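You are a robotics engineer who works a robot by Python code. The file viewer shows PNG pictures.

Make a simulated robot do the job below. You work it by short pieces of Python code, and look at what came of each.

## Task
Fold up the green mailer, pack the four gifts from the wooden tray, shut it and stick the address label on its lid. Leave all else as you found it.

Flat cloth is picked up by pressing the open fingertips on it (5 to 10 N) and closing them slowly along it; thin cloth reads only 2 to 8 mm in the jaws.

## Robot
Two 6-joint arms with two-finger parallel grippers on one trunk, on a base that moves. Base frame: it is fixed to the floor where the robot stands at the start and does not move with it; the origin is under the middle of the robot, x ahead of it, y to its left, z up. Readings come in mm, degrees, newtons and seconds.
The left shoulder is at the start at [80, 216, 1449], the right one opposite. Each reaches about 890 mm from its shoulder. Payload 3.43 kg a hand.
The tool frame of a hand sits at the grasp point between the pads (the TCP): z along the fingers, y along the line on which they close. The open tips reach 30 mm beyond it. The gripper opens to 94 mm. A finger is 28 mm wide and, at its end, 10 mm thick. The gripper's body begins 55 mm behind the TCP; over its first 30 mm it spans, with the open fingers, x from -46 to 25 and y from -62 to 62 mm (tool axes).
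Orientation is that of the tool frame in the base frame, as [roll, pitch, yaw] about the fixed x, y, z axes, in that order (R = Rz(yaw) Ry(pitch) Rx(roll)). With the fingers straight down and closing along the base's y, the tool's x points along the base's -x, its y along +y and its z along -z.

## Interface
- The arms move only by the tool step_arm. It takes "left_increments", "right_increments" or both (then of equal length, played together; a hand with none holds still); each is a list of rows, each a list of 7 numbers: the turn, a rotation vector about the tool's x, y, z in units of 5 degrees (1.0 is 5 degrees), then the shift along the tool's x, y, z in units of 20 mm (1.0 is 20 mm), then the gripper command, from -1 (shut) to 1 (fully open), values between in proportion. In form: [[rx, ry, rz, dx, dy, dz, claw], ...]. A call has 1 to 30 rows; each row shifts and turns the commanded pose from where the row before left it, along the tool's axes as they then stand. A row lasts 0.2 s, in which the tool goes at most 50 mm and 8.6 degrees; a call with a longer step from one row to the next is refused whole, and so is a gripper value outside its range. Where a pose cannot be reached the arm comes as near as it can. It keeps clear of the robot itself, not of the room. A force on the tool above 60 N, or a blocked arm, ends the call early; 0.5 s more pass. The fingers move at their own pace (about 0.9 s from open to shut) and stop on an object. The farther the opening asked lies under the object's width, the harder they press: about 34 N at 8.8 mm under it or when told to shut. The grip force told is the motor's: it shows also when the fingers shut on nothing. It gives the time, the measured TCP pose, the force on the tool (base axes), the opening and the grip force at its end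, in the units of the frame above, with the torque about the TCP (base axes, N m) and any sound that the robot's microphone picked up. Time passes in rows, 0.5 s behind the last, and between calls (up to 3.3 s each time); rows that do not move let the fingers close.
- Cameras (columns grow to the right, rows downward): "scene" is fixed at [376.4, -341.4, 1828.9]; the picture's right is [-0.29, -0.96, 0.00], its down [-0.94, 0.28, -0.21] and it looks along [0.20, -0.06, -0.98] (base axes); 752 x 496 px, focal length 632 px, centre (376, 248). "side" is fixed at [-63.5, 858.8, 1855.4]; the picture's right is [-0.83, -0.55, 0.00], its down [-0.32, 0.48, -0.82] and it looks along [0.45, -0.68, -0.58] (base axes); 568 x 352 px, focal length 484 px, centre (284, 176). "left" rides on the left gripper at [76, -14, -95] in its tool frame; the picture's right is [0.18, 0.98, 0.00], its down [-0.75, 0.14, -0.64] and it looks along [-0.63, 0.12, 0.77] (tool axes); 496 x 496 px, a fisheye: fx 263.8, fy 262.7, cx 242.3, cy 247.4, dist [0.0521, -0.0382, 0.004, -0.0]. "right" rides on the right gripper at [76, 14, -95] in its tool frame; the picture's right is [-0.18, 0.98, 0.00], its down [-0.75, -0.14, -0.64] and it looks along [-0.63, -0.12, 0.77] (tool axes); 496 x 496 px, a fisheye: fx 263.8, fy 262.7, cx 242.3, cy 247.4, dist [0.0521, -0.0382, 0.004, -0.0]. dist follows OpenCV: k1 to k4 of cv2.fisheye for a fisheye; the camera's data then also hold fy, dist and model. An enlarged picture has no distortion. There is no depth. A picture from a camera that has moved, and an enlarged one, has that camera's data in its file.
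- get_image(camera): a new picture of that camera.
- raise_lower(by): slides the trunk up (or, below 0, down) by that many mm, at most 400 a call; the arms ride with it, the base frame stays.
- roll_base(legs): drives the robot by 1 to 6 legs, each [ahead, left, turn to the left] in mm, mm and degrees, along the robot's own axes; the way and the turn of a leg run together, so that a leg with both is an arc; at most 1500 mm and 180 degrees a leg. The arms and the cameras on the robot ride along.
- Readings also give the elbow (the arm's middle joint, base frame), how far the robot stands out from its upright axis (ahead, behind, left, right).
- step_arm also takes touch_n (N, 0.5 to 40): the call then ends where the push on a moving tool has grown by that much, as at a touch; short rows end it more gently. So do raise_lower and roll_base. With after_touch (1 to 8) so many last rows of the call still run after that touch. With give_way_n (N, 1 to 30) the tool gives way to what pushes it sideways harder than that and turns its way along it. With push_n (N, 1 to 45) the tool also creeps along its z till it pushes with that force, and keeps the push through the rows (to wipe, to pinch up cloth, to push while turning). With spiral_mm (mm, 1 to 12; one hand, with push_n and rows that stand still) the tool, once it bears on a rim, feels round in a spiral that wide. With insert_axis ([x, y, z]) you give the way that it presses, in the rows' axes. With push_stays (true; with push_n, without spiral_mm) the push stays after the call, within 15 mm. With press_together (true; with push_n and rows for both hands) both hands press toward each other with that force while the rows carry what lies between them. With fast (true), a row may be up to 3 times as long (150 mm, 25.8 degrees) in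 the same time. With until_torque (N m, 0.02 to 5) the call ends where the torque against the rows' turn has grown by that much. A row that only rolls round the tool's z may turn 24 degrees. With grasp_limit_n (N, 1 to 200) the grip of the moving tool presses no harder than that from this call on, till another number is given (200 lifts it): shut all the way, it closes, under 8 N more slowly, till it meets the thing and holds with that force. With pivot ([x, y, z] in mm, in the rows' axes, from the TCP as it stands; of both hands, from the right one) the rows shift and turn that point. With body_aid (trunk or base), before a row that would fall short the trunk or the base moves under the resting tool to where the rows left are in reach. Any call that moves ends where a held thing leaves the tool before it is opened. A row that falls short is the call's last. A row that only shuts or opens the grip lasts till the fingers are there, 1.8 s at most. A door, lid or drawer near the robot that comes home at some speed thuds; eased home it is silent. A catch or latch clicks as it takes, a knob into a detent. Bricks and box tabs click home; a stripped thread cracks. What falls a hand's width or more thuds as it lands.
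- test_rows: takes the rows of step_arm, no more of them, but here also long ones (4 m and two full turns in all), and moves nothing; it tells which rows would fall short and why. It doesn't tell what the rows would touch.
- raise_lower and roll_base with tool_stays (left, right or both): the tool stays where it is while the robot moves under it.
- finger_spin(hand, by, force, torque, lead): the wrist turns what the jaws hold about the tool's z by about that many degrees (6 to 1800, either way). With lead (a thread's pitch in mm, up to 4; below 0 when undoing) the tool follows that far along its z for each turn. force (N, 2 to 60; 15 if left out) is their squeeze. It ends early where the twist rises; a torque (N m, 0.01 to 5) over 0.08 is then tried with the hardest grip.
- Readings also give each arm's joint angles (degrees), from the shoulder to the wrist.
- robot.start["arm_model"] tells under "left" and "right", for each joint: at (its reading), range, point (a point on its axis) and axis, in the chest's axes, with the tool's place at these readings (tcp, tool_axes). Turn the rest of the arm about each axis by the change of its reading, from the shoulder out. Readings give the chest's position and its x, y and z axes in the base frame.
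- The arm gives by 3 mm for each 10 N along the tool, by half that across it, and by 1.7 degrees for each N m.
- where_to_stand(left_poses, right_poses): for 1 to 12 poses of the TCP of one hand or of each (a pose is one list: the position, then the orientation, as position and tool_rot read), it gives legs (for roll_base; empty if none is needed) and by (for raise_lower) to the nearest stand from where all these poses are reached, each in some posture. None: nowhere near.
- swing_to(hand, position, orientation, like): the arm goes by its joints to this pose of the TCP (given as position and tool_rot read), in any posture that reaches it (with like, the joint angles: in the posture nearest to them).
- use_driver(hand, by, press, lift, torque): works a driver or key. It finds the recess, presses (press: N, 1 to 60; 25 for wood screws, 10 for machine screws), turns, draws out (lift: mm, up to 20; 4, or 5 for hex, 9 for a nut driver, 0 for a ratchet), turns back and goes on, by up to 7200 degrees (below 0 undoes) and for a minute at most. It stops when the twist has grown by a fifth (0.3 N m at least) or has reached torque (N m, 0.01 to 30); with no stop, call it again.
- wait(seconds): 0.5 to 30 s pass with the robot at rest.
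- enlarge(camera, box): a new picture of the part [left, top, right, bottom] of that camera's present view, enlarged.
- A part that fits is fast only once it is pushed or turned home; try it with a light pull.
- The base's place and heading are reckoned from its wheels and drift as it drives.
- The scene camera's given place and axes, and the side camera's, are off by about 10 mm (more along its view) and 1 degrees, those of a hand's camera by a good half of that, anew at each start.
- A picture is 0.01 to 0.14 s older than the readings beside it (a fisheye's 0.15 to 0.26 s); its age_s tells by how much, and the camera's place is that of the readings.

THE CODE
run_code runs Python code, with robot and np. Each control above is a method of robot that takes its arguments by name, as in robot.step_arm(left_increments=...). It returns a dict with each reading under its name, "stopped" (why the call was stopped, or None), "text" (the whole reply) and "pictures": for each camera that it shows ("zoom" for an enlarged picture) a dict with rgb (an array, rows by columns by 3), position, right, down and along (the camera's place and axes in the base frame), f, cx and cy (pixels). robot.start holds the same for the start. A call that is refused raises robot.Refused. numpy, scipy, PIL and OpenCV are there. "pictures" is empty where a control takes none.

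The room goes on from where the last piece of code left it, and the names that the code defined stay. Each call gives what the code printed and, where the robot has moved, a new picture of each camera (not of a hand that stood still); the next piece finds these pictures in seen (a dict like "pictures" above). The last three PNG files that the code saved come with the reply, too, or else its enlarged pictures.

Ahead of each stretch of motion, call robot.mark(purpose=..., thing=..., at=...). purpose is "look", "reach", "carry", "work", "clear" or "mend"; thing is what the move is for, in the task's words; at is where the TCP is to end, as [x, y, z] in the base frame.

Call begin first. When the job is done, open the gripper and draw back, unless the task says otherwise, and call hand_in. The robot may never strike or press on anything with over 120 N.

Request:
begin()

```text
The code runs in /workdir/runs/start0.
time_s: 0.0
left_position: [490.5, -59.0, 1020.7]
left_tool_rot: [-180.0, -0.1, -180.0]
left_force: [-0.6, -1.0, 0.0]
left_wrist_torque: [-0.01, -0.01, 0.03]
left_opening: 94.1
left_grasp_force: 0.0
left_joint angles: [-33.8, 25.0, 0.0, 87.9, 0.0, -112.9, 33.8]
left_elbow: [236.0, 111.8, 1137.0]
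right_position: [350.9, -486.5, 984.5]
right_tool_rot: [180.0, -0.1, 179.9]
right_force: [-0.3, -0.8, 0.0]
right_wrist_torque: [-0.01, 0.0, 0.02]
right_opening: 93.8
right_grasp_force: 0.0
right_joint angles: [45.0, 6.7, 0.0, 107.7, 0.0, -114.4, -45.0]
right_elbow: [137.7, -271.0, 1094.3]
trunk travel left (down, up): [-780.0, 60.0]
robot x, y, heading: [0.6, 1.3, 0.1]
stands out: [544.0, 332.0, 312.0, 549.0]
chest position: [0.6, 0.4, 1449.0]
chest axes: [[1.0, 0.0, -0.0002], [0.0, 1.0, 0.0001], [0.0002, -0.0001, 1.0]]
at 0 s; pictures: scene, right, left, side
```

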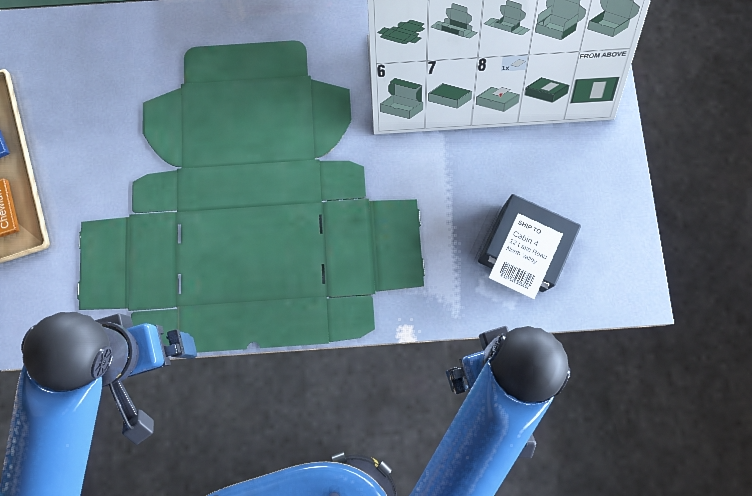

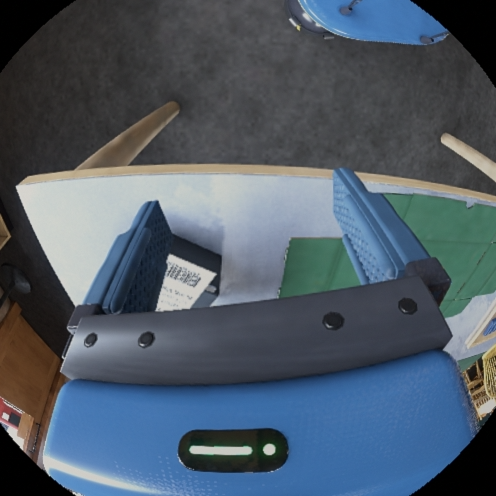

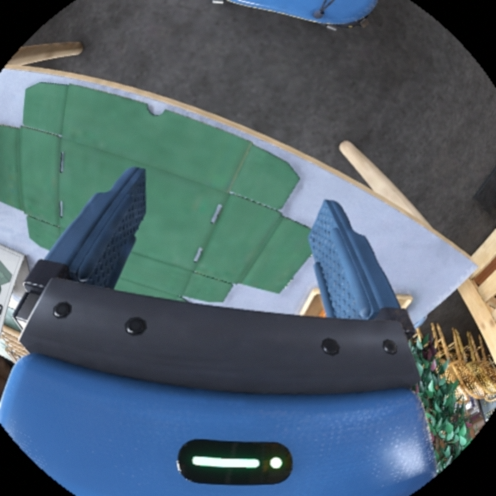

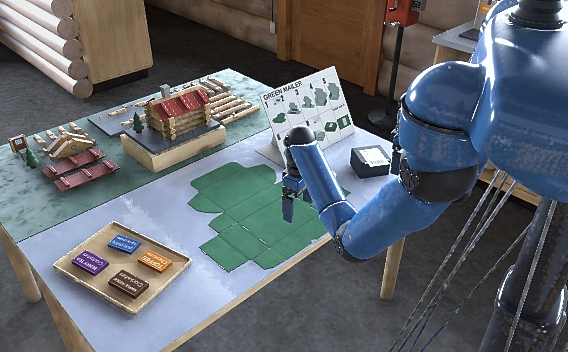

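```python
from PIL import Image
import json
def save(p,name):
    Image.fromarray(p['rgb']).save(name)
r=robot.enlarge(camera='scene',box=[365,0,655,140]); save(r['pictures']['zoom'],'a.png'); print(r['text'])
r=robot.enlarge(camera='side',box=[250,60,370,170]); save(r['pictures']['zoom'],'b.png')
r=robot.enlarge(camera='scene',box=[60,20,440,370]); save(r['pictures']['zoom'],'c.png')
print(robot.start.keys())
print(robot.start['arm_model'])
for k,v in robot.start['pictures'].items():
    print(k,{a:b for a,b in v.items() if a!='rgb'})
```

```text
2.59 times; it has an f, cx and cy of its own
dict_keys(['stopped', 'text', 'time_s', 'left_position', 'left_tool_rot', 'left_force', 'left_wrist_torque', 'left_opening', 'left_grasp_force', 'left_joint angles', 'left_elbow', 'right_position', 'right_tool_rot', 'right_force', 'right_wrist_torque', 'right_opening', 'right_grasp_force', 'right_joint angles', 'right_elbow', 'trunk travel left (down, up)', 'robot x, y, heading', 'stands out', 'chest position', 'chest axes', 'pictures', 'arm_model'])
{'left': {'at': [-33.77, 25.02, 0.0, 87.92, 0.0, -112.94, 33.77], 'range': [[-107.0, 107.0], [-66.0, 124.0], [0.0, 0.0], [2.0, 147.0], [-164.0, 164.0], [-115.0, 115.0], [-172.0, 172.0]], 'point': [[79.7, 215.8, 102.1], [79.7, 215.8, 0.2], [118.0, 190.2, -98.3], [235.1, 111.9, -312.5], [324.9, 51.9, -307.0], [490.2, -58.6, -222.8], [490.2, -58.6, -292.8]], 'axis': [[-0.0002, 0.0001, 1.0], [-0.5558, -0.8313, 0.0], [0.0, 0.0, 0.0], [-0.5558, -0.8313, 0.0], [-0.7655, 0.5118, -0.39], [-0.5558, -0.8313, -0.0001], [-0.0003, 0.0001, 1.0]], 'slides': [False, False, False, False, False, False, False], 'tcp': [490.2, -58.7, -427.8], 'tool_axes': [[-1.0, 0.0, -0.0003], [0.0, 1.0, -0.0001], [0.0003, -0.0001, -1.0]]}, 'right': {'at': [45.04, 6.68, 0.0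, 107.74, -0.01, -114.42, -45.03], 'range': [[-107.0, 107.0], [-66.0, 124.0], [0.0, 0.0], [2.0, 147.0], [-164.0, 164.0], [-115.0, 115.0], [-172.0, 172.0]], 'point': [[79.7, -215.5, 102.1], [79.7, -215.5, 0.2], [88.7, -224.4, -107.7], [135.6, -271.3, -355.4], [211.8, -347.6, -347.1], [350.7, -486.7, -257.8], [350.7, -486.8, -327.8]], 'axis': [[0.0002, -0.0001, -1.0], [-0.7075, -0.7067, -0.0001], [0.0, 0.0, 0.0], [-0.7075, -0.7067, -0.0001], [0.6434, -0.6442, 0.4136], [-0.7076, -0.7066, 0.0], [0.0002, -0.0002, -1.0]], 'slides': [False, False, False, False, False, False, False], 'tcp': [350.7, -486.8, -462.8], 'tool_axes': [[-1.0, 0.0001, -0.0002], [0.0001, 1.0, -0.0002], [0.0002, -0.0002, -1.0]]}}
scene {'position': array([ 376.4, -341.4, 1828.9]), 'right': array([-0.2879, -0.9577,  0.    ]), 'down': array([-0.936 ,  0.2814, -0.2112]), 'along': array([ 0.2023, -0.0608, -0.9774]), 'f': 632.1, 'cx': 376.0, 'cy': 248.0, 'age_s': 0.035}
right {'position': array([ 274.5, -471.4, 1081.1]), 'right': array([ 0.1832,  0.9831, -0.001 ]), 'down': array([ 0.7548, -0.14  ,  0.6408]), 'along': array([ 0.6299, -0.1182, -0.7677]), 'f': 263.8, 'cx': 242.3, 'cy': 247.4, 'fy': 262.7, 'dist': array([ 0.0521, -0.0382,  0.004 , -0.    ]), 'model': 'fisheye', 'age_s': 0.214}
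left {'position': array([ 414.5,  -73.5, 1116.5]), 'right': array([-1.850e-01,  9.827e-01,  3.000e-04]), 'down': array([0.7543, 0.1418, 0.6411]), 'along': array([ 0.63  ,  0.1189, -0.7675]), 'f': 263.8, 'cx': 242.3, 'cy': 247.4, 'fy': 262.7, 'dist': array([ 0.0521, -0.0382,  0.004 , -0.    ]), 'model': 'fisheye', 'age_s': 0.2}
side {'position': array([ -63.5,  858.8, 1855.4]), 'right': array([-0.8344, -0.5511,  0.    ]), 'down': array([-0.3174,  0.4806, -0.8175]), 'along': array([ 0.4505, -0.6821, -0.576 ]), 'f': 483.6, 'cx': 284.0, 'cy': 176.0, 'age_s': 0.049}
at 0 s; pictures: a.png, b.png, c.png
```

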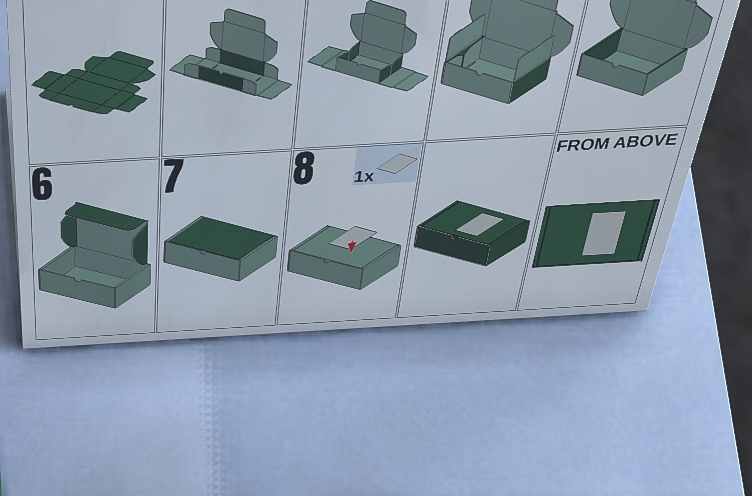

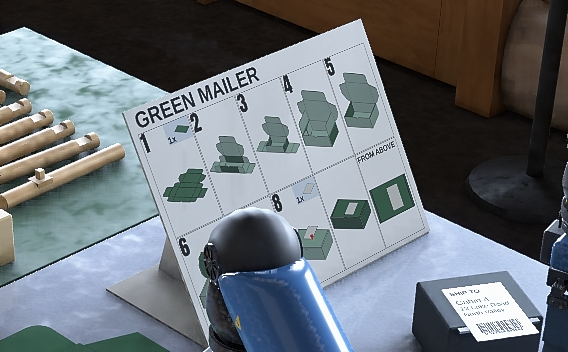

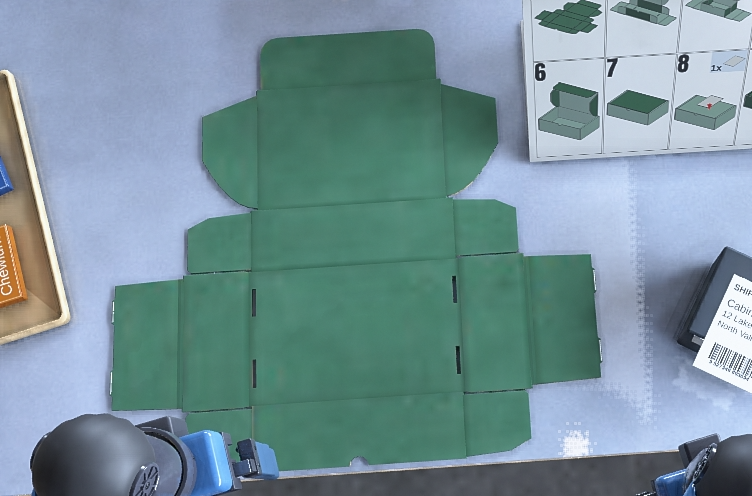

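```python
r=robot.enlarge(camera='scene',box=[370,0,500,70]); save(r['pictures']['zoom'],'a.png'); print(r['text'])
r=robot.enlarge(camera='scene',box=[470,0,650,70]); save(r['pictures']['zoom'],'b.png')
r=robot.enlarge(camera='scene',box=[370,50,500,135]); save(r['pictures']['zoom'],'c.png')
```

```text
5.78 times; it has an f, cx and cy of its own
at 0 s; pictures: a.png, b.png, c.png
```

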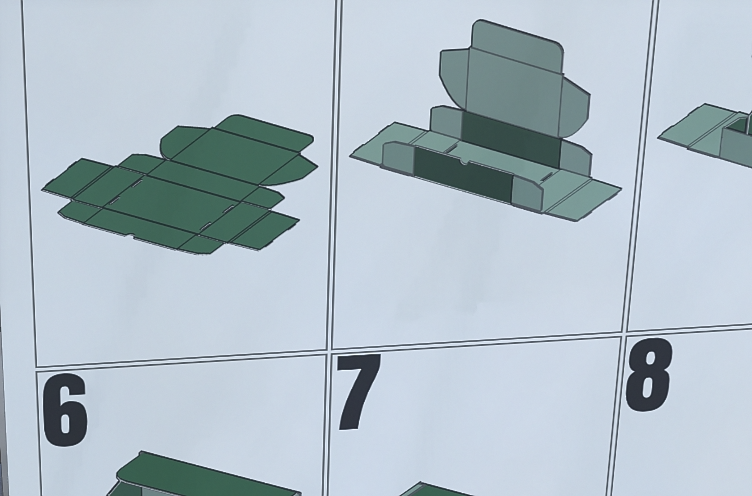

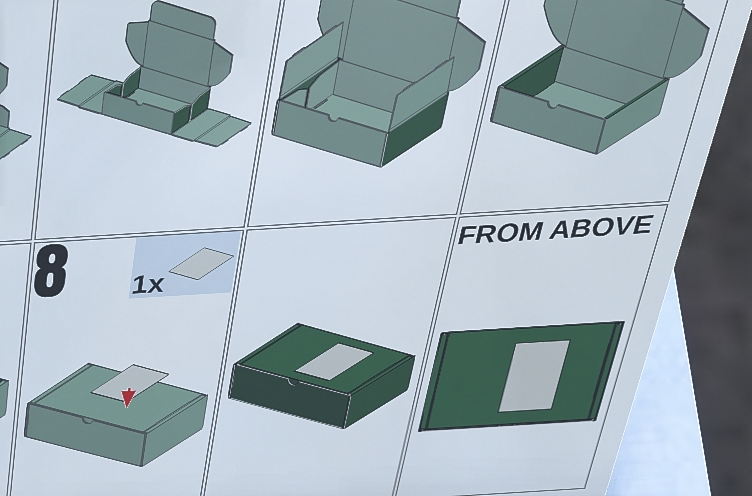

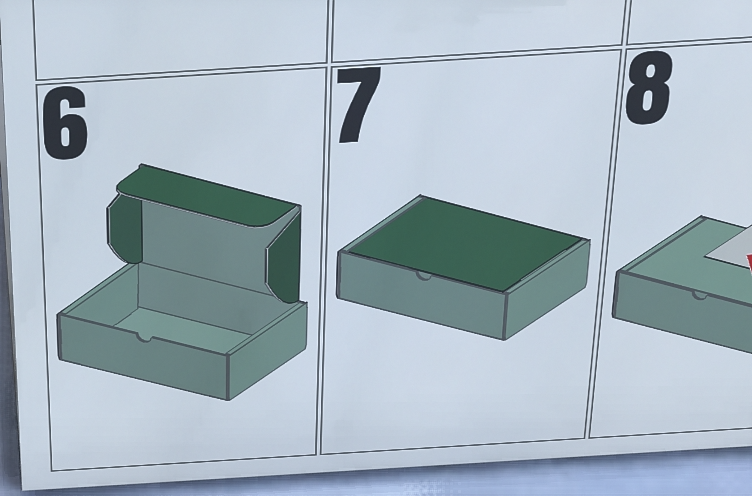

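```python
r=robot.enlarge(camera='scene',box=[490,45,625,130]); save(r['pictures']['zoom'],'a.png'); print(r['text'])
r=robot.enlarge(camera='scene',box=[440,185,620,305]); save(r['pictures']['zoom'],'b.png')
r=robot.enlarge(camera='side',box=[40,210,205,325]); save(r['pictures']['zoom'],'c.png')
```

```text
5.57 times; it has an f, cx and cy of its own
at 0 s; pictures: a.png, b.png, c.png
```

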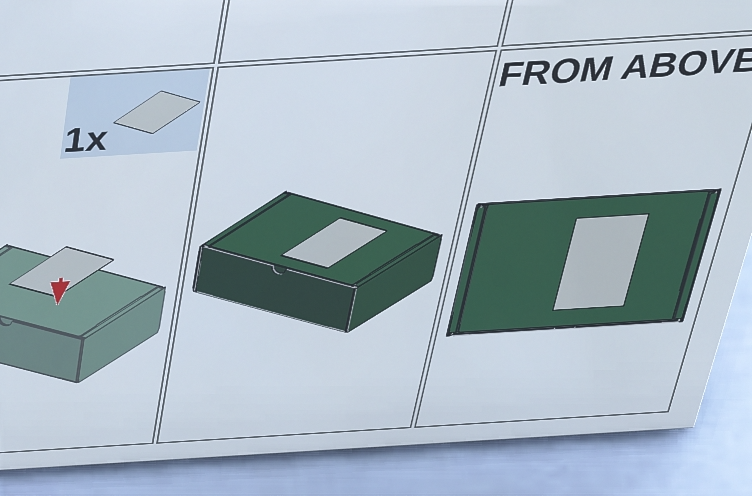

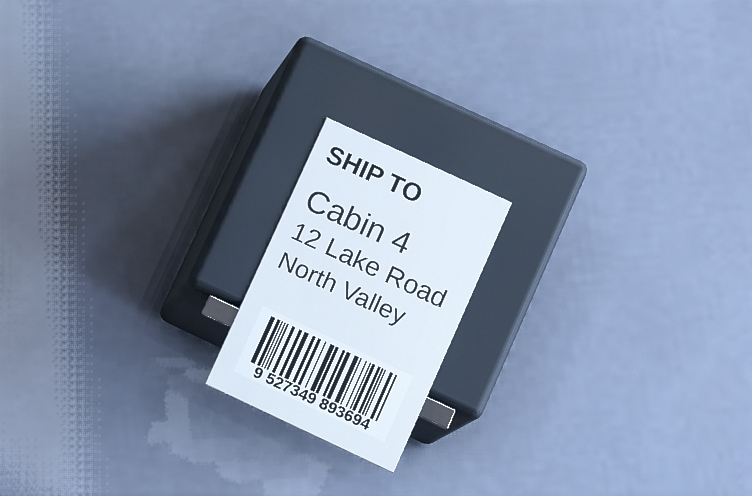

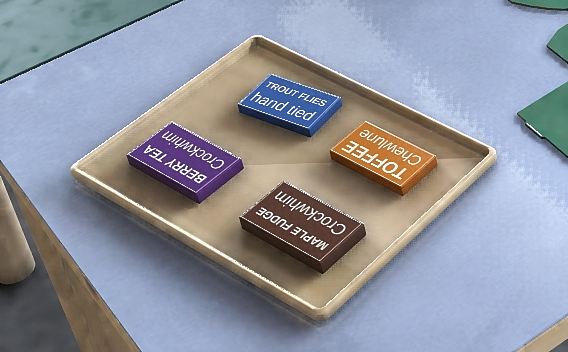

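```python
import cv2
from scipy.spatial.transform import Rotation as Rot
from PIL import ImageDraw
def ray(p,u,v):
    if p.get('model')=='fisheye':
        K=np.array([[p['f'],0,p['cx']],[0,p['fy'],p['cy']],[0,0,1]])
        xy=cv2.fisheye.undistortPoints(np.array([[[u,v]]],float),K,np.array(p['dist'],float))[0,0]
        x,y=xy
    else:
        x=(u-p['cx'])/p['f']; y=(v-p['cy'])/p.get('fy',p['f'])
    d=np.array(p['right'])*x+np.array(p['down'])*y+np.array(p['along'])
    return np.array(p['position'],float),d/np.linalg.norm(d)
def hit(p,u,v,z):
    o,d=ray(p,u,v); return o+d*(z-o[2])/d[2]
def proj(p,P):
    P=np.atleast_2d(np.array(P,float)); q=P-np.array(p['position'])
    c=np.stack([q@np.array(p['right']),q@np.array(p['down']),q@np.array(p['along'])],1)
    if p.get('model')=='fisheye':
        r=np.hypot(c[:,0],c[:,1]); th=np.arctan2(r,c[:,2]); k=p['dist']
        td=th*(1+k[0]*th**2+k[1]*th**4+k[2]*th**6+k[3]*th**8)
        return np.stack([p['cx']+p['f']*td*c[:,0]/r,p['cy']+p['fy']*td*c[:,1]/r],1)
    return np.stack([p['cx']+p['f']*c[:,0]/c[:,2],p['cy']+p.get('fy',p['f'])*c[:,1]/c[:,2]],1)
def tri(rays):
    A=np.zeros((3,3));b=np.zeros(3)
    for o,d in rays:
        M=np.eye(3)-np.outer(d,d);A+=M;b+=M@o
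    P=np.linalg.solve(A,b)
    return P,[np.linalg.norm(np.cross(P-o,d)) for o,d in rays]
def zoom(cam,box,name=None):
    p=robot.enlarge(camera=cam,box=box)['pictures']['zoom']
    if name: save(p,name)
    return p
np.set_printoptions(precision=1,suppress=True)
S0=robot.start['pictures']
zA=zoom('scene',[60,150,260,360],'a.png')
zB=zoom('scene',[260,140,460,350],'b.png')
zC=zoom('side',[175,150,360,285],'c.png')
for z in (zA,zB,zC): print({a:b for a,b in z.items() if a!='rgb'},z['rgb'].shape)
```

```text
{'position': array([ 376.4, -341.4, 1828.9]), 'right': array([-0.3, -1. ,  0. ]), 'down': array([-0.9,  0.3, -0.2]), 'along': array([ 0.2, -0.1, -1. ]), 'f': 1492.9, 'cx': 886.2, 'cy': 231.5, 'age_s': 0.035} (496, 752, 3)
{'position': array([ 376.4, -341.4, 1828.9]), 'right': array([-0.3, -1. ,  0. ]), 'down': array([-0.9,  0.3, -0.2]), 'along': array([ 0.2, -0.1, -1. ]), 'f': 1492.9, 'cx': 413.8, 'cy': 255.1, 'age_s': 0.035} (496, 752, 3)
{'position': array([ -63.5,  858.8, 1855.4]), 'right': array([-0.8, -0.6,  0. ]), 'down': array([-0.3,  0.5, -0.8]), 'along': array([ 0.5, -0.7, -0.6]), 'f': 1260.8, 'cx': 327.0, 'cy': 67.8, 'age_s': 0.049} (352, 568, 3)
at 0 s; pictures: a.png, b.png, c.png
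```

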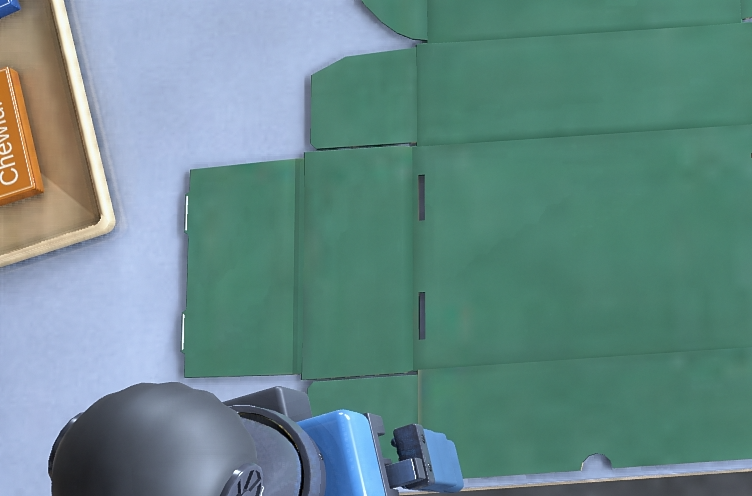

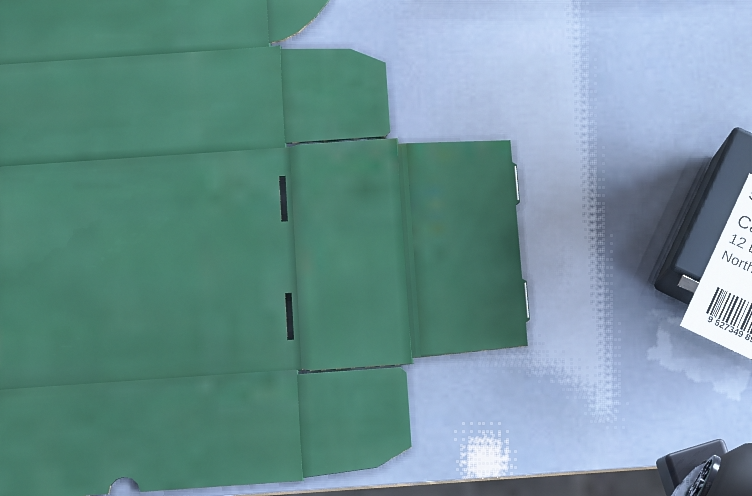

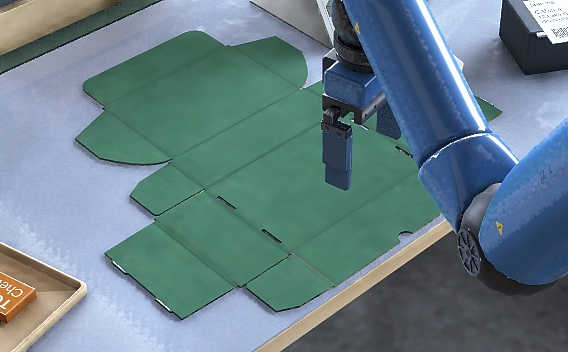

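```python
zL=zoom('left',[130,90,330,310],'a.png')
zL2=zoom('left',[0,60,190,300],'b.png')
zR=zoom('right',[130,160,400,320],'c.png')
for z in (zL,zL2,zR): print({a:b for a,b in z.items() if a!='rgb'},z['rgb'].shape)
pairs=[((190,169),(105,254)),((185,376),(182,319)),((311,75),(130,196)),((313,148),(157,215)),((422,175),(219,197)),((422,220),(235,208)),((422,292),(263,230)),((422,339),(279,242)),((597,454),(402,233))]
for a,b in pairs:
    P,e=tri([ray(zA,*a),ray(zC,*b)]); print(P,np.round(e,1))
```

```text
{'position': array([ 414.5,  -73.5, 1116.5]), 'right': array([-0.2,  1. ,  0. ]), 'down': array([0.8, 0.1, 0.6]), 'along': array([ 0.6,  0.1, -0.8]), 'f': 509.1, 'cx': 279.0, 'cy': 365.5, 'age_s': 0.2} (496, 496, 3)
{'position': array([ 414.5,  -73.5, 1116.5]), 'right': array([-0.2,  1. ,  0. ]), 'down': array([0.8, 0.1, 0.6]), 'along': array([ 0.6,  0.1, -0.8]), 'f': 204.5, 'cx': 438.3, 'cy': 438.3, 'age_s': 0.2} (496, 496, 3)
{'position': array([ 274.5, -471.4, 1081.1]), 'right': array([ 0.2,  1. , -0. ]), 'down': array([ 0.8, -0.1,  0.6]), 'along': array([ 0.6, -0.1, -0.8]), 'f': 426.6, 'cx': 198.4, 'cy': 262.7, 'age_s': 0.214} (496, 496, 3)
[785.2  64.7 779.1] [1.5 1.5]
[637.9  97.2 779.6] [1.9 1.9]
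[830.2 -34.4 779.2] [1.7 1.7]
[775.4 -24.2 780.6] [2.5 2.5]
[732.3 -95.8 780. ] [1.8 1.8]
[699.8 -88.4 782. ] [2.6 2.6]
[648.2 -76.4 779.9] [1.8 1.8]
[616.4 -68.6 781.4] [3.3 3.3]
[ 500.8 -167.7  780. ] [1.2 1.2]
at 0 s; pictures: a.png, b.png, c.png
```

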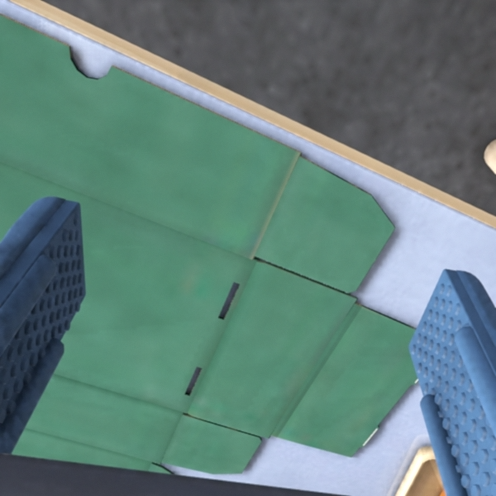

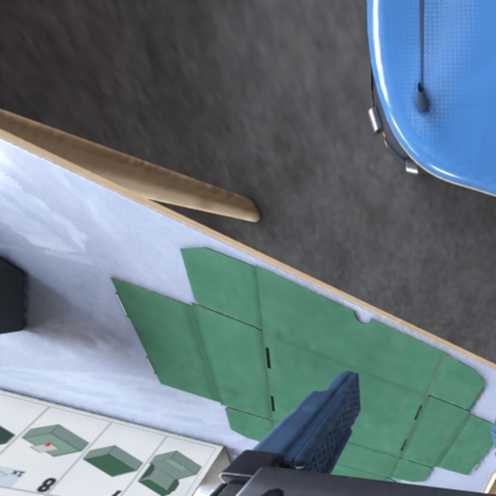

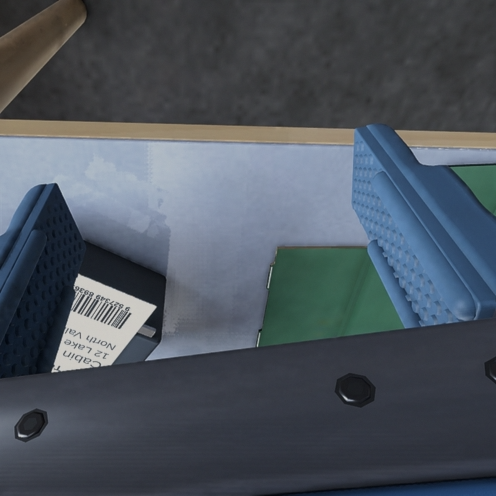

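```python
prs=[((422,175),(189,394)),((422,220),(199,368)),((422,292),(222,318)),((422,339),(237,284)),((597,454),(91,77)),((311,75),(243,471)),((190,169),(354,456))]
for a,b in prs:
    P,e=tri([ray(zA,*a),ray(zL,*b)]); print(P,np.round(e,1), hit(zL,*b,780), hit(zA,*a,780))
print('right')
for a,b in [((528,346),(277,246))]:
    P,e=tri([ray(zB,*a),ray(zR,*b)]); print(P,np.round(e,1), hit(zR,*b,780), hit(zB,*a,780))
for a,b in [((528,346),(112,278)),((511,140),(161,382)),((411,445),(182,249)),((289,293),(270,368)),((290,339),(267,348))]:
    P,e=tri([ray(zB,*a),ray(zL2,*b)]); print(P,np.round(e,1), hit(zL2,*b,780), hit(zB,*a,780))
def rect(p,z,org,ex,ey,xr,yr,s=2.0,grid=20,name=None):
    # image: up = ex, left = ey
    org=np.array(org,float);ex=np.array(ex,float);ey=np.array(ey,float)
    a=np.arange(xr[1],xr[0],-1/s); b=np.arange(yr[1],yr[0],-1/s)
    A,B=np.meshgrid(a,b,indexing='ij')
    P=org[None,None,:]+A[...,None]*ex+B[...,None]*ey
    if z is not None: P[...,2]=z
    uv=proj(p,P.reshape(-1,3)).reshape(A.shape+(2,)).astype(np.float32)
    im=cv2.remap(p['rgb'],uv[...,0]-0.5*0,uv[...,1],cv2.INTER_CUBIC)
    im=Image.fromarray(im); d=ImageDraw.Draw(im,'RGBA')
    if grid:
        for x in np.arange(np.ceil(xr[0]/grid)*grid,xr[1],grid):
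            r_=(xr[1]-x)*s; d.line([0,r_,im.size[0],r_],fill=(255,255,0,60)); d.text((2,r_-10),'%d'%x,fill=(255,0,0,255))
        for y in np.arange(np.ceil(yr[0]/grid)*grid,yr[1],grid):
            c=(yr[1]-y)*s; d.line([c,0,c,im.size[1]],fill=(255,255,0,60)); d.text((c+1,2),'%d'%y,fill=(255,0,0,255))
    if name: im.save(name)
    return im
zS=zoom('scene',[60,20,440,370])
c1=hit(zA,422,175,780);c2=hit(zA,422,339,780);c3=hit(zB,283,176,780);c4=hit(zB,290,339,780)
print(c1,c2,c3,c4)
C=(c1+c2+c3+c4)/4; ey=((c1+c2)-(c3+c4)); ey/=np.linalg.norm(ey); ex=np.cross(ey,[0,0,1]); print(C,ex*1000,np.degrees(np.arctan2(ex[1],ex[0])))
rect(zS,780,C,ex,ey,(-190,420),(-330,330),s=1.8,name='a.png')
```

```text
[728.7 -96.4 788.6] [2.3 2.3] [738.7 -95.1 780. ] [730.5 -96.5 780. ]
[695.5 -89.9 790.9] [1.9 1.9] [706.3 -88.8 780. ] [697.8 -89.  780. ]
[646.4 -76.7 784.2] [1.7 1.7] [650.5 -75.3 780. ] [646.5 -77.2 780. ]
[613.6 -69.1 784.1] [1.7 1.7] [617.3 -67.6 780. ] [613.5 -69.6 780. ]
[ 497.1 -169.1  781.5] [2.4 2.4] [ 495.1 -170.   780. ] [ 499.7 -168.1  780. ]
[824.9 -35.4 789.3] [2.6 2.6] [838.3 -31.7 780. ] [828.1 -35.4 780. ]
[779.   64.5 791.8] [5.1 5.1] [793.9  75.3 780. ] [783.3  63.7 780. ]
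right
[ 501.9 -454.9  800.9] [8.2 8.2] [ 515.3 -445.4  780. ] [ 507.  -465.2  780. ]
[ 501.3 -463.4  799.1] [3.3 3.3] [ 502.9 -486.7  780. ] [ 507.  -465.2  780. ]
[ 647.3 -498.4  795.9] [4.1 4.1] [ 654.4 -519.8  780. ] [ 655.5 -499.5  780. ]
[ 457.7 -365.4  797.2] [4.8 4.8] [ 454.9 -381.   780. ] [ 463.9 -365.6  780. ]
[ 587.7 -314.4  793.5] [2.3 2.3] [ 592.6 -325.   780. ] [ 592.6 -313.2  780. ]
[ 554.8 -306.4  796.7] [2.8 2.8] [ 559.2 -319.1  780. ] [ 560.4 -304.9  780. ]
[730.5 -96.5 780. ] [613.5 -69.6 780. ] [ 677.2 -332.5  780. ] [ 560.4 -304.9  780. ]
[ 645.4 -200.9  780. ] [ 975.5 -220.1    0. ] -12.716085684402195
at 0 s; pictures: a.png
```

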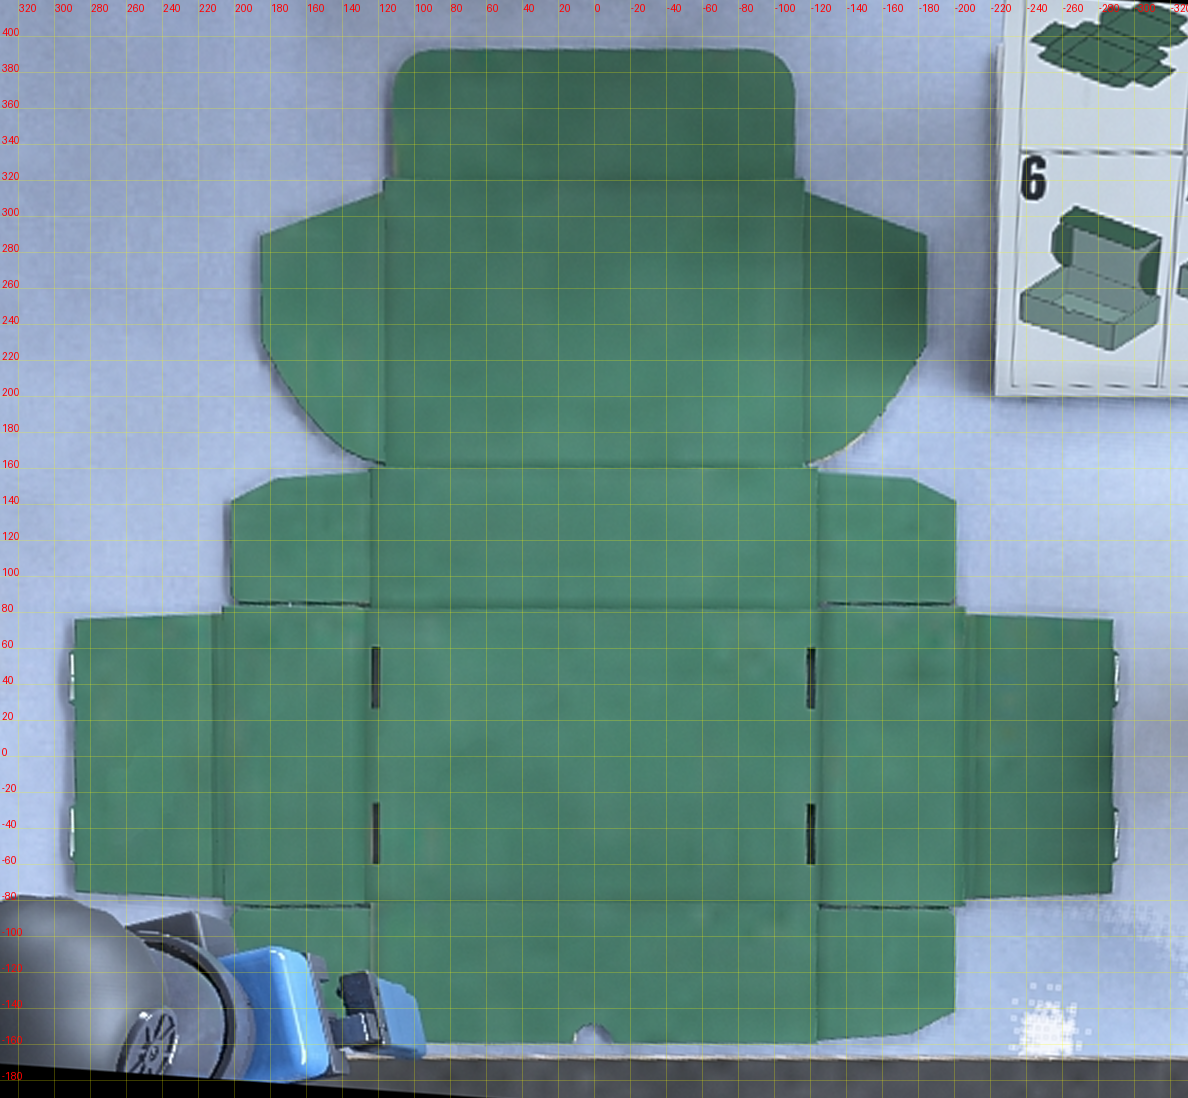

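```python
z1=zoom('side',[190,215,290,277],'a.png')
z2=zoom('side',[180,155,280,217],'b.png')
z3=zoom('left',[230,190,320,300],'c.png')
```

```text
at 0 s; pictures: a.png, b.png, c.png
```

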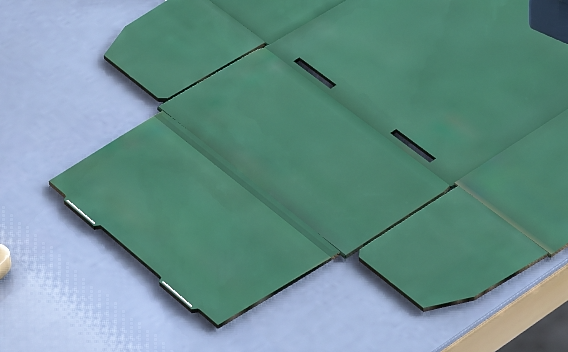

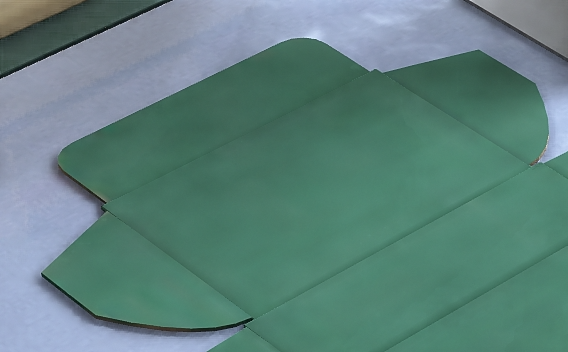

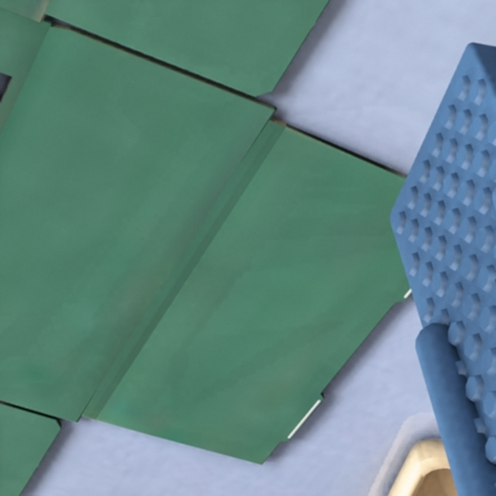

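```python
def mosaic(cam,box,k=5,tile=(120,78)):
    # high-res mosaic as one pinhole picture
    base=S0[cam]
    x0,y0,x1,y1=box
    W=int((x1-x0)*k);H=int((y1-y0)*k)
    out=np.zeros((H,W,3),np.uint8)
    P=dict(base); P['f']=base['f']*k; P['cx']=(base['cx']-x0)*k; P['cy']=(base['cy']-y0)*k
    h,w=base['rgb'].shape[:2]
    tw=w/k; th=h/k
    nx=int(np.ceil((x1-x0)/(tw-4))); ny=int(np.ceil((y1-y0)/(th-4)))
    for i in range(nx):
        for j in range(ny):
            a=min(x0+i*(tw-4),w-tw); b=min(y0+j*(th-4),h-th)
            z=robot.enlarge(camera=cam,box=[a,b,a+tw,b+th])['pictures']['zoom']
            s=P['f']/z['f']
            M=np.array([[s,0,P['cx']-s*z['cx']],[0,s,P['cy']-s*z['cy']]])
            im=cv2.warpAffine(z['rgb'],M,(W,H),flags=cv2.INTER_LINEAR)
            m=cv2.warpAffine(np.full(z['rgb'].shape[:2],255,np.uint8),M,(W,H),flags=cv2.INTER_LINEAR)==255
            out[m]=im[m]
    P['rgb']=out
    return P
MS=mosaic('scene',(60,25,440,365),k=4)
MD=mosaic('side',(175,150,365,285),k=6)
save(MS,'a.png'); save(MD,'b.png')
rect(MD,780,C,ex,ey,(-190,420),(-330,330),s=1.8,name='c.png')
```

```text
at 0 s; pictures: a.png, b.png, c.png
```

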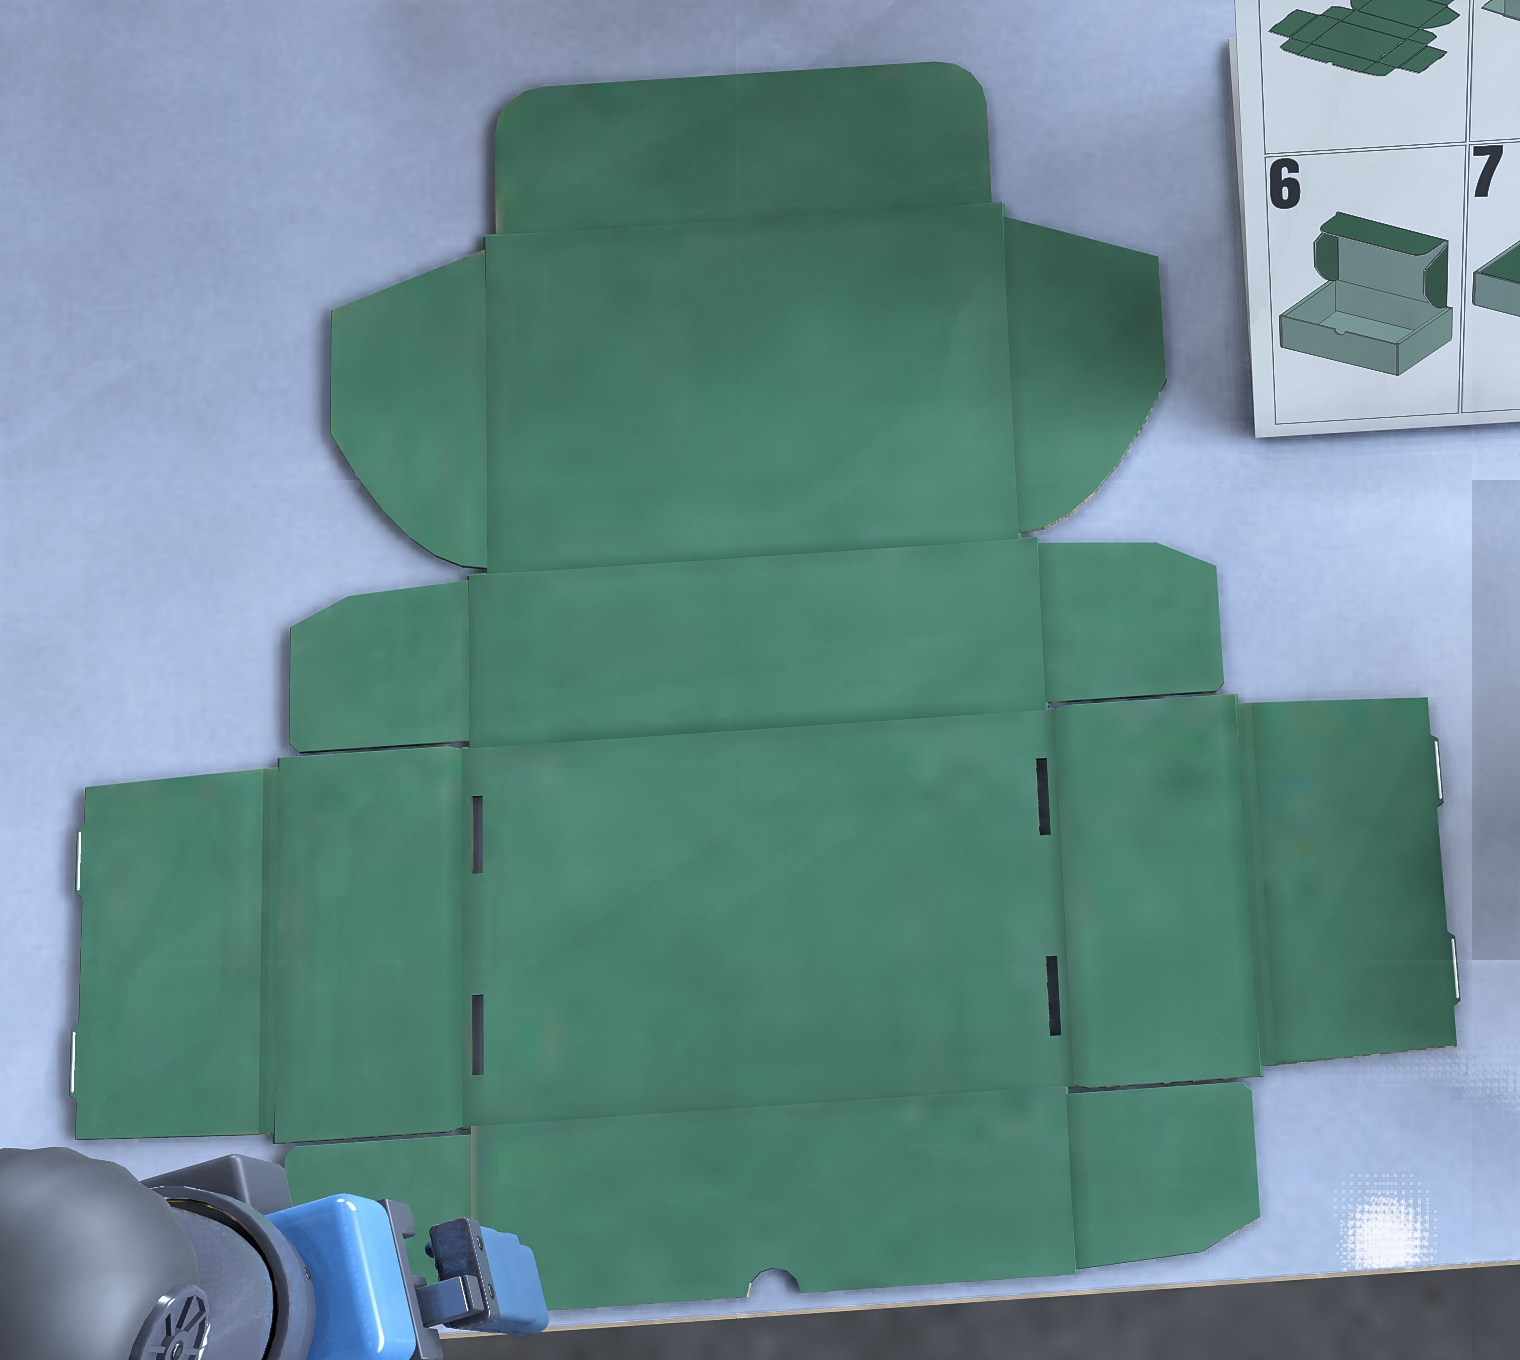

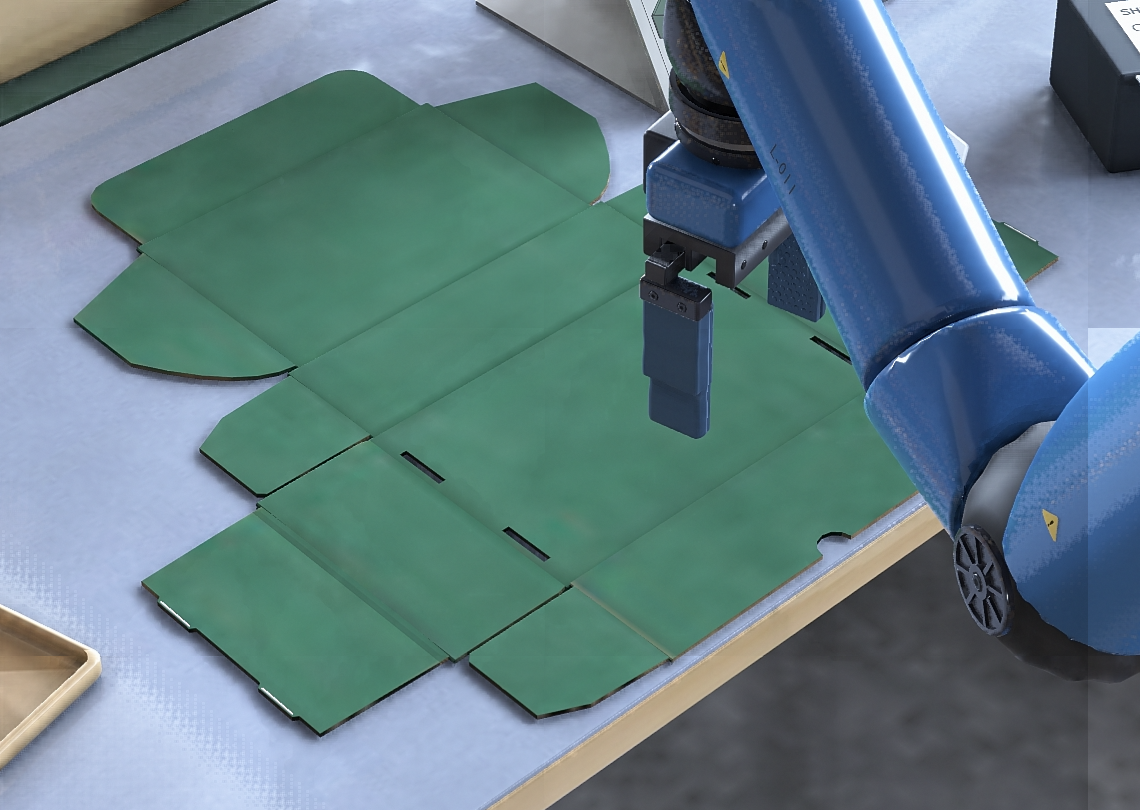

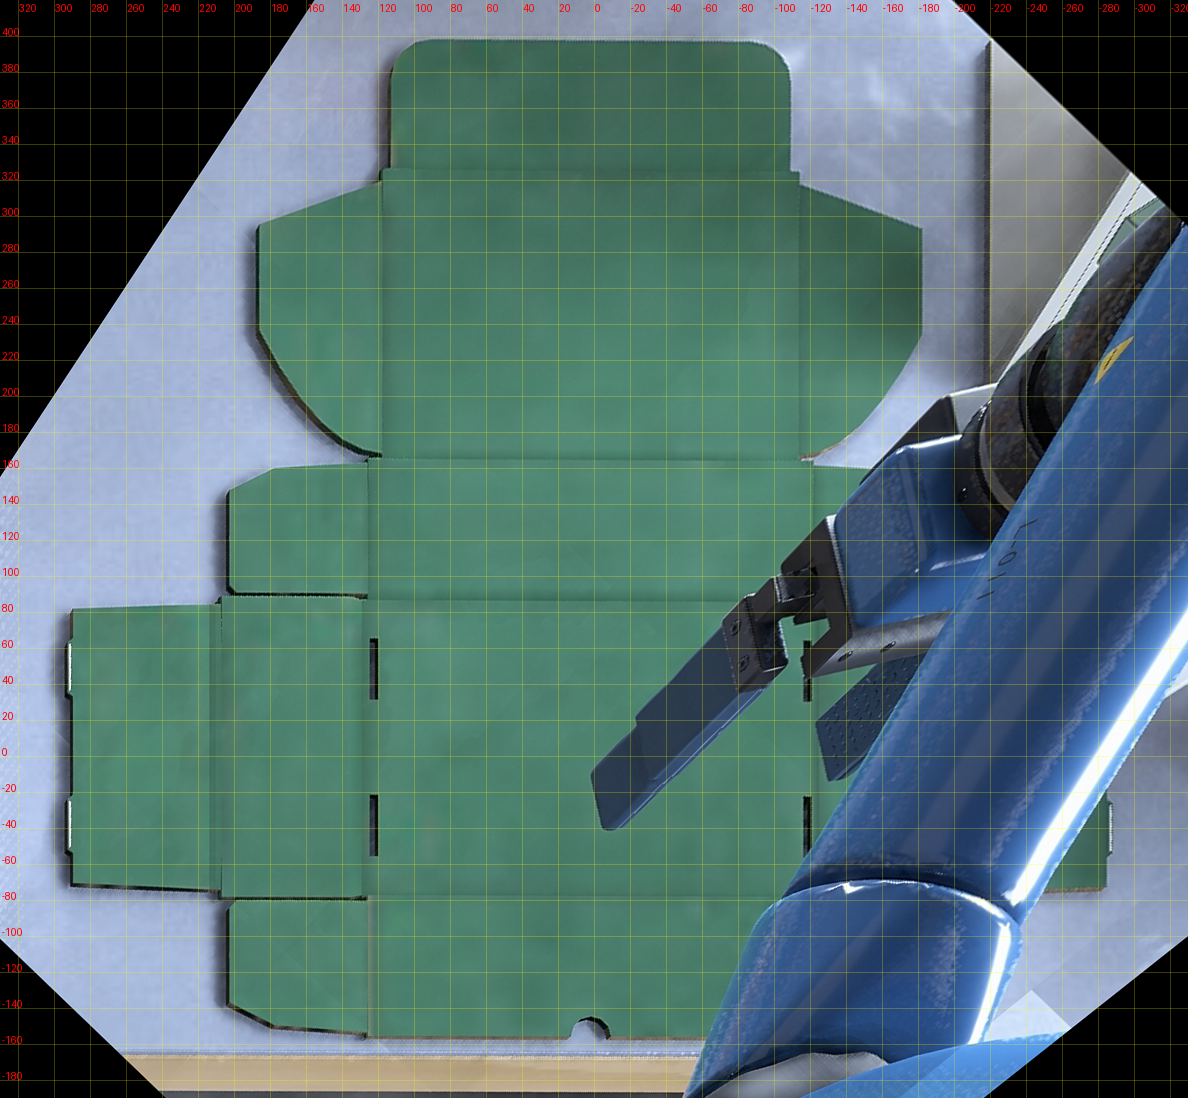

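```python
z1=zoom('side',[255,165,335,230],'a.png')
z2=zoom('scene',[60,300,220,450],'b.png')
z3=zoom('scene',[420,310,580,470],'c.png')
def tool_pts(r,h,pts):
    R=Rot.from_euler('xyz',r[h+'_tool_rot'],degrees=True).as_matrix()
    return np.array(r[h+'_position'])+np.array(pts,float)@R.T
pts=[[14,57,30],[-14,57,30],[14,-57,30],[-14,-57,30],[14,-47,30],[-14,-47,30]]
print(proj(z1,tool_pts(robot.start,'left',pts)))
print(proj(z2,tool_pts(robot.start,'left',pts)))
print(proj(z3,tool_pts(robot.start,'right',pts)))
print('base front', hit(S0['scene'],310,462,250),hit(S0['scene'],310,462,350))
```

```text
[[271.4 299.7]
 [225.4 280.1]
 [385.8 184.4]
 [341.3 166.9]
 [376.3 194. ]
 [331.6 176.4]]
[[253.2 284.7]
 [239.  215.1]
 [537.1 199.7]
 [521.1 131.3]
 [512.4 207.1]
 [496.6 138.6]]
[[211.7 260.4]
 [191.9 197.6]
 [459.2 184.1]
 [437.9 122.2]
 [437.6 190.7]
 [416.5 128.7]]
base front [ 249.2 -139.   250. ] [ 257.2 -151.8  350. ]
at 0 s; pictures: a.png, b.png, c.png
```

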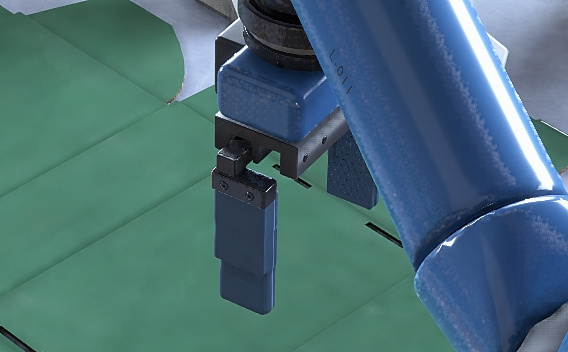

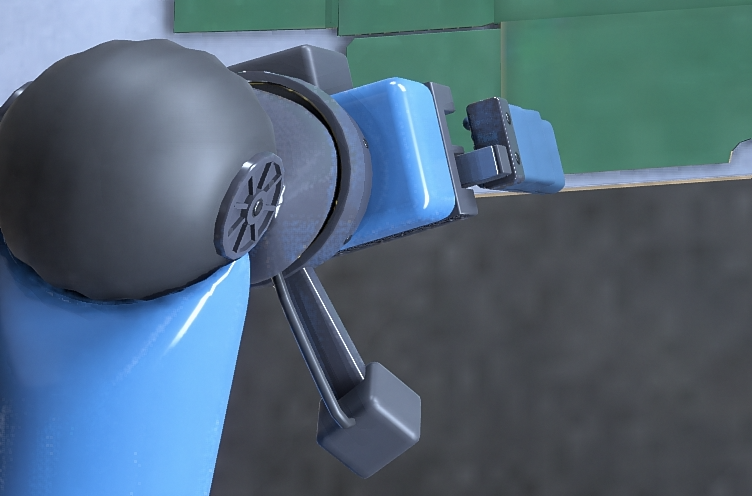

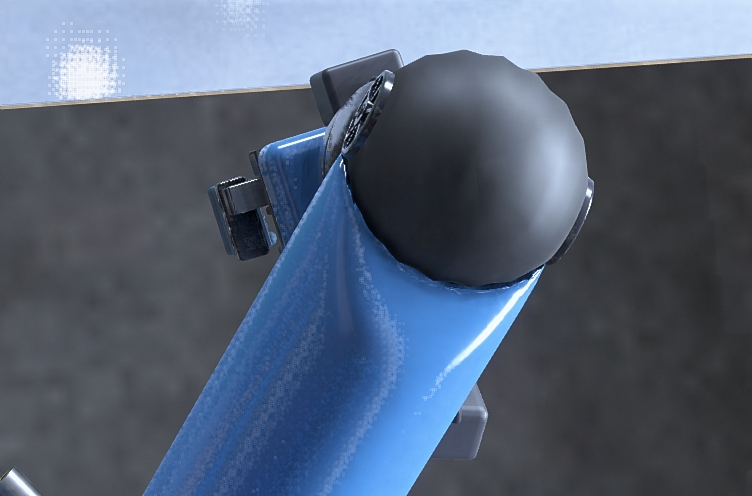

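```python
from scipy.optimize import least_squares
AM=robot.start['arm_model']
IDX=[0,1,3,4,5,6]
def fk(h,q,full=False):
    m=AM[h]; R=np.eye(3); t=np.zeros(3); pts=[]
    for k,i in enumerate(IDX):
        a=np.array(m['axis'][i]);a=a/np.linalg.norm(a);p=np.array(m['point'][i])
        pts.append(R@p+t)
        Ri=Rot.from_rotvec(a*np.radians(q[k]-m['at'][i])).as_matrix()
        t=R@(p-Ri@p)+t; R=R@Ri
    P=R@np.array(m['tcp'])+t; RR=R@np.array(m['tool_axes']).T
    return (P,RR,pts) if full else (P,RR)
def ik(h,P,R,q0):
    lo=np.array([AM[h]['range'][i][0] for i in IDX]);hi=np.array([AM[h]['range'][i][1] for i in IDX])
    def f(q):
        p,r=fk(h,q); return np.r_[p-P,200*Rot.from_matrix(r@R.T).as_rotvec()]
    s=least_squares(f,np.clip(q0,lo+.01,hi-.01),bounds=(lo,hi),xtol=1e-4,ftol=1e-6,max_nfev=40)
    return s.x,np.linalg.norm(s.fun)
def B(P): 
    d=np.array(P)-C; return np.array([d@ex,d@ey,d[2]])
zT=zoom('side',[40,210,205,325])
for n,uv in dict(blue=(290,101),orange=(384,152),purple=(186,157),brown=(302,221)).items():
    P=hit(zT,*uv,802); print(n,P,B(P))
for uv in [(257,36),(494,152),(320,316),(73,170)]:
    P=hit(zT,*uv,797); print('tray',P,B(P))
zP=zoom('scene',[440,185,620,305]); zP2=zoom('side',[335,130,410,185],'a.png')
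print('table corner',B(hit(S0['scene'],673,323,778)))
print('legs',B(hit(S0['right'],178,107,0)),B(hit(S0['left'],345,146,0)))
zoom('side',[380,0,568,352],'b.png')
```

```text
blue [978.5 196.  802. ] [237.5 460.4  22. ]
orange [843.7 195.  802. ] [106.3 429.8  22. ]
purple [1001.9  307.7  802. ] [235.8 574.6  22. ]
brown [841.7 302.2 802. ] [ 80.8 534.   22. ]
tray [1093.6  142.   797. ] [361.8 433.1  17. ]
tray [756.5 131.4 797. ] [ 35.2 348.6  17. ]
tray [747.  367.5 797. ] [-26.  576.8  17. ]
tray [1085.   377.9  797. ] [301.4 661.4  17. ]
table corner [-166.4 -694.7   -2. ]
legs [-120.  -595.6 -780. ] [-124.  630. -780.]
at 0 s; pictures: a.png, b.png
```

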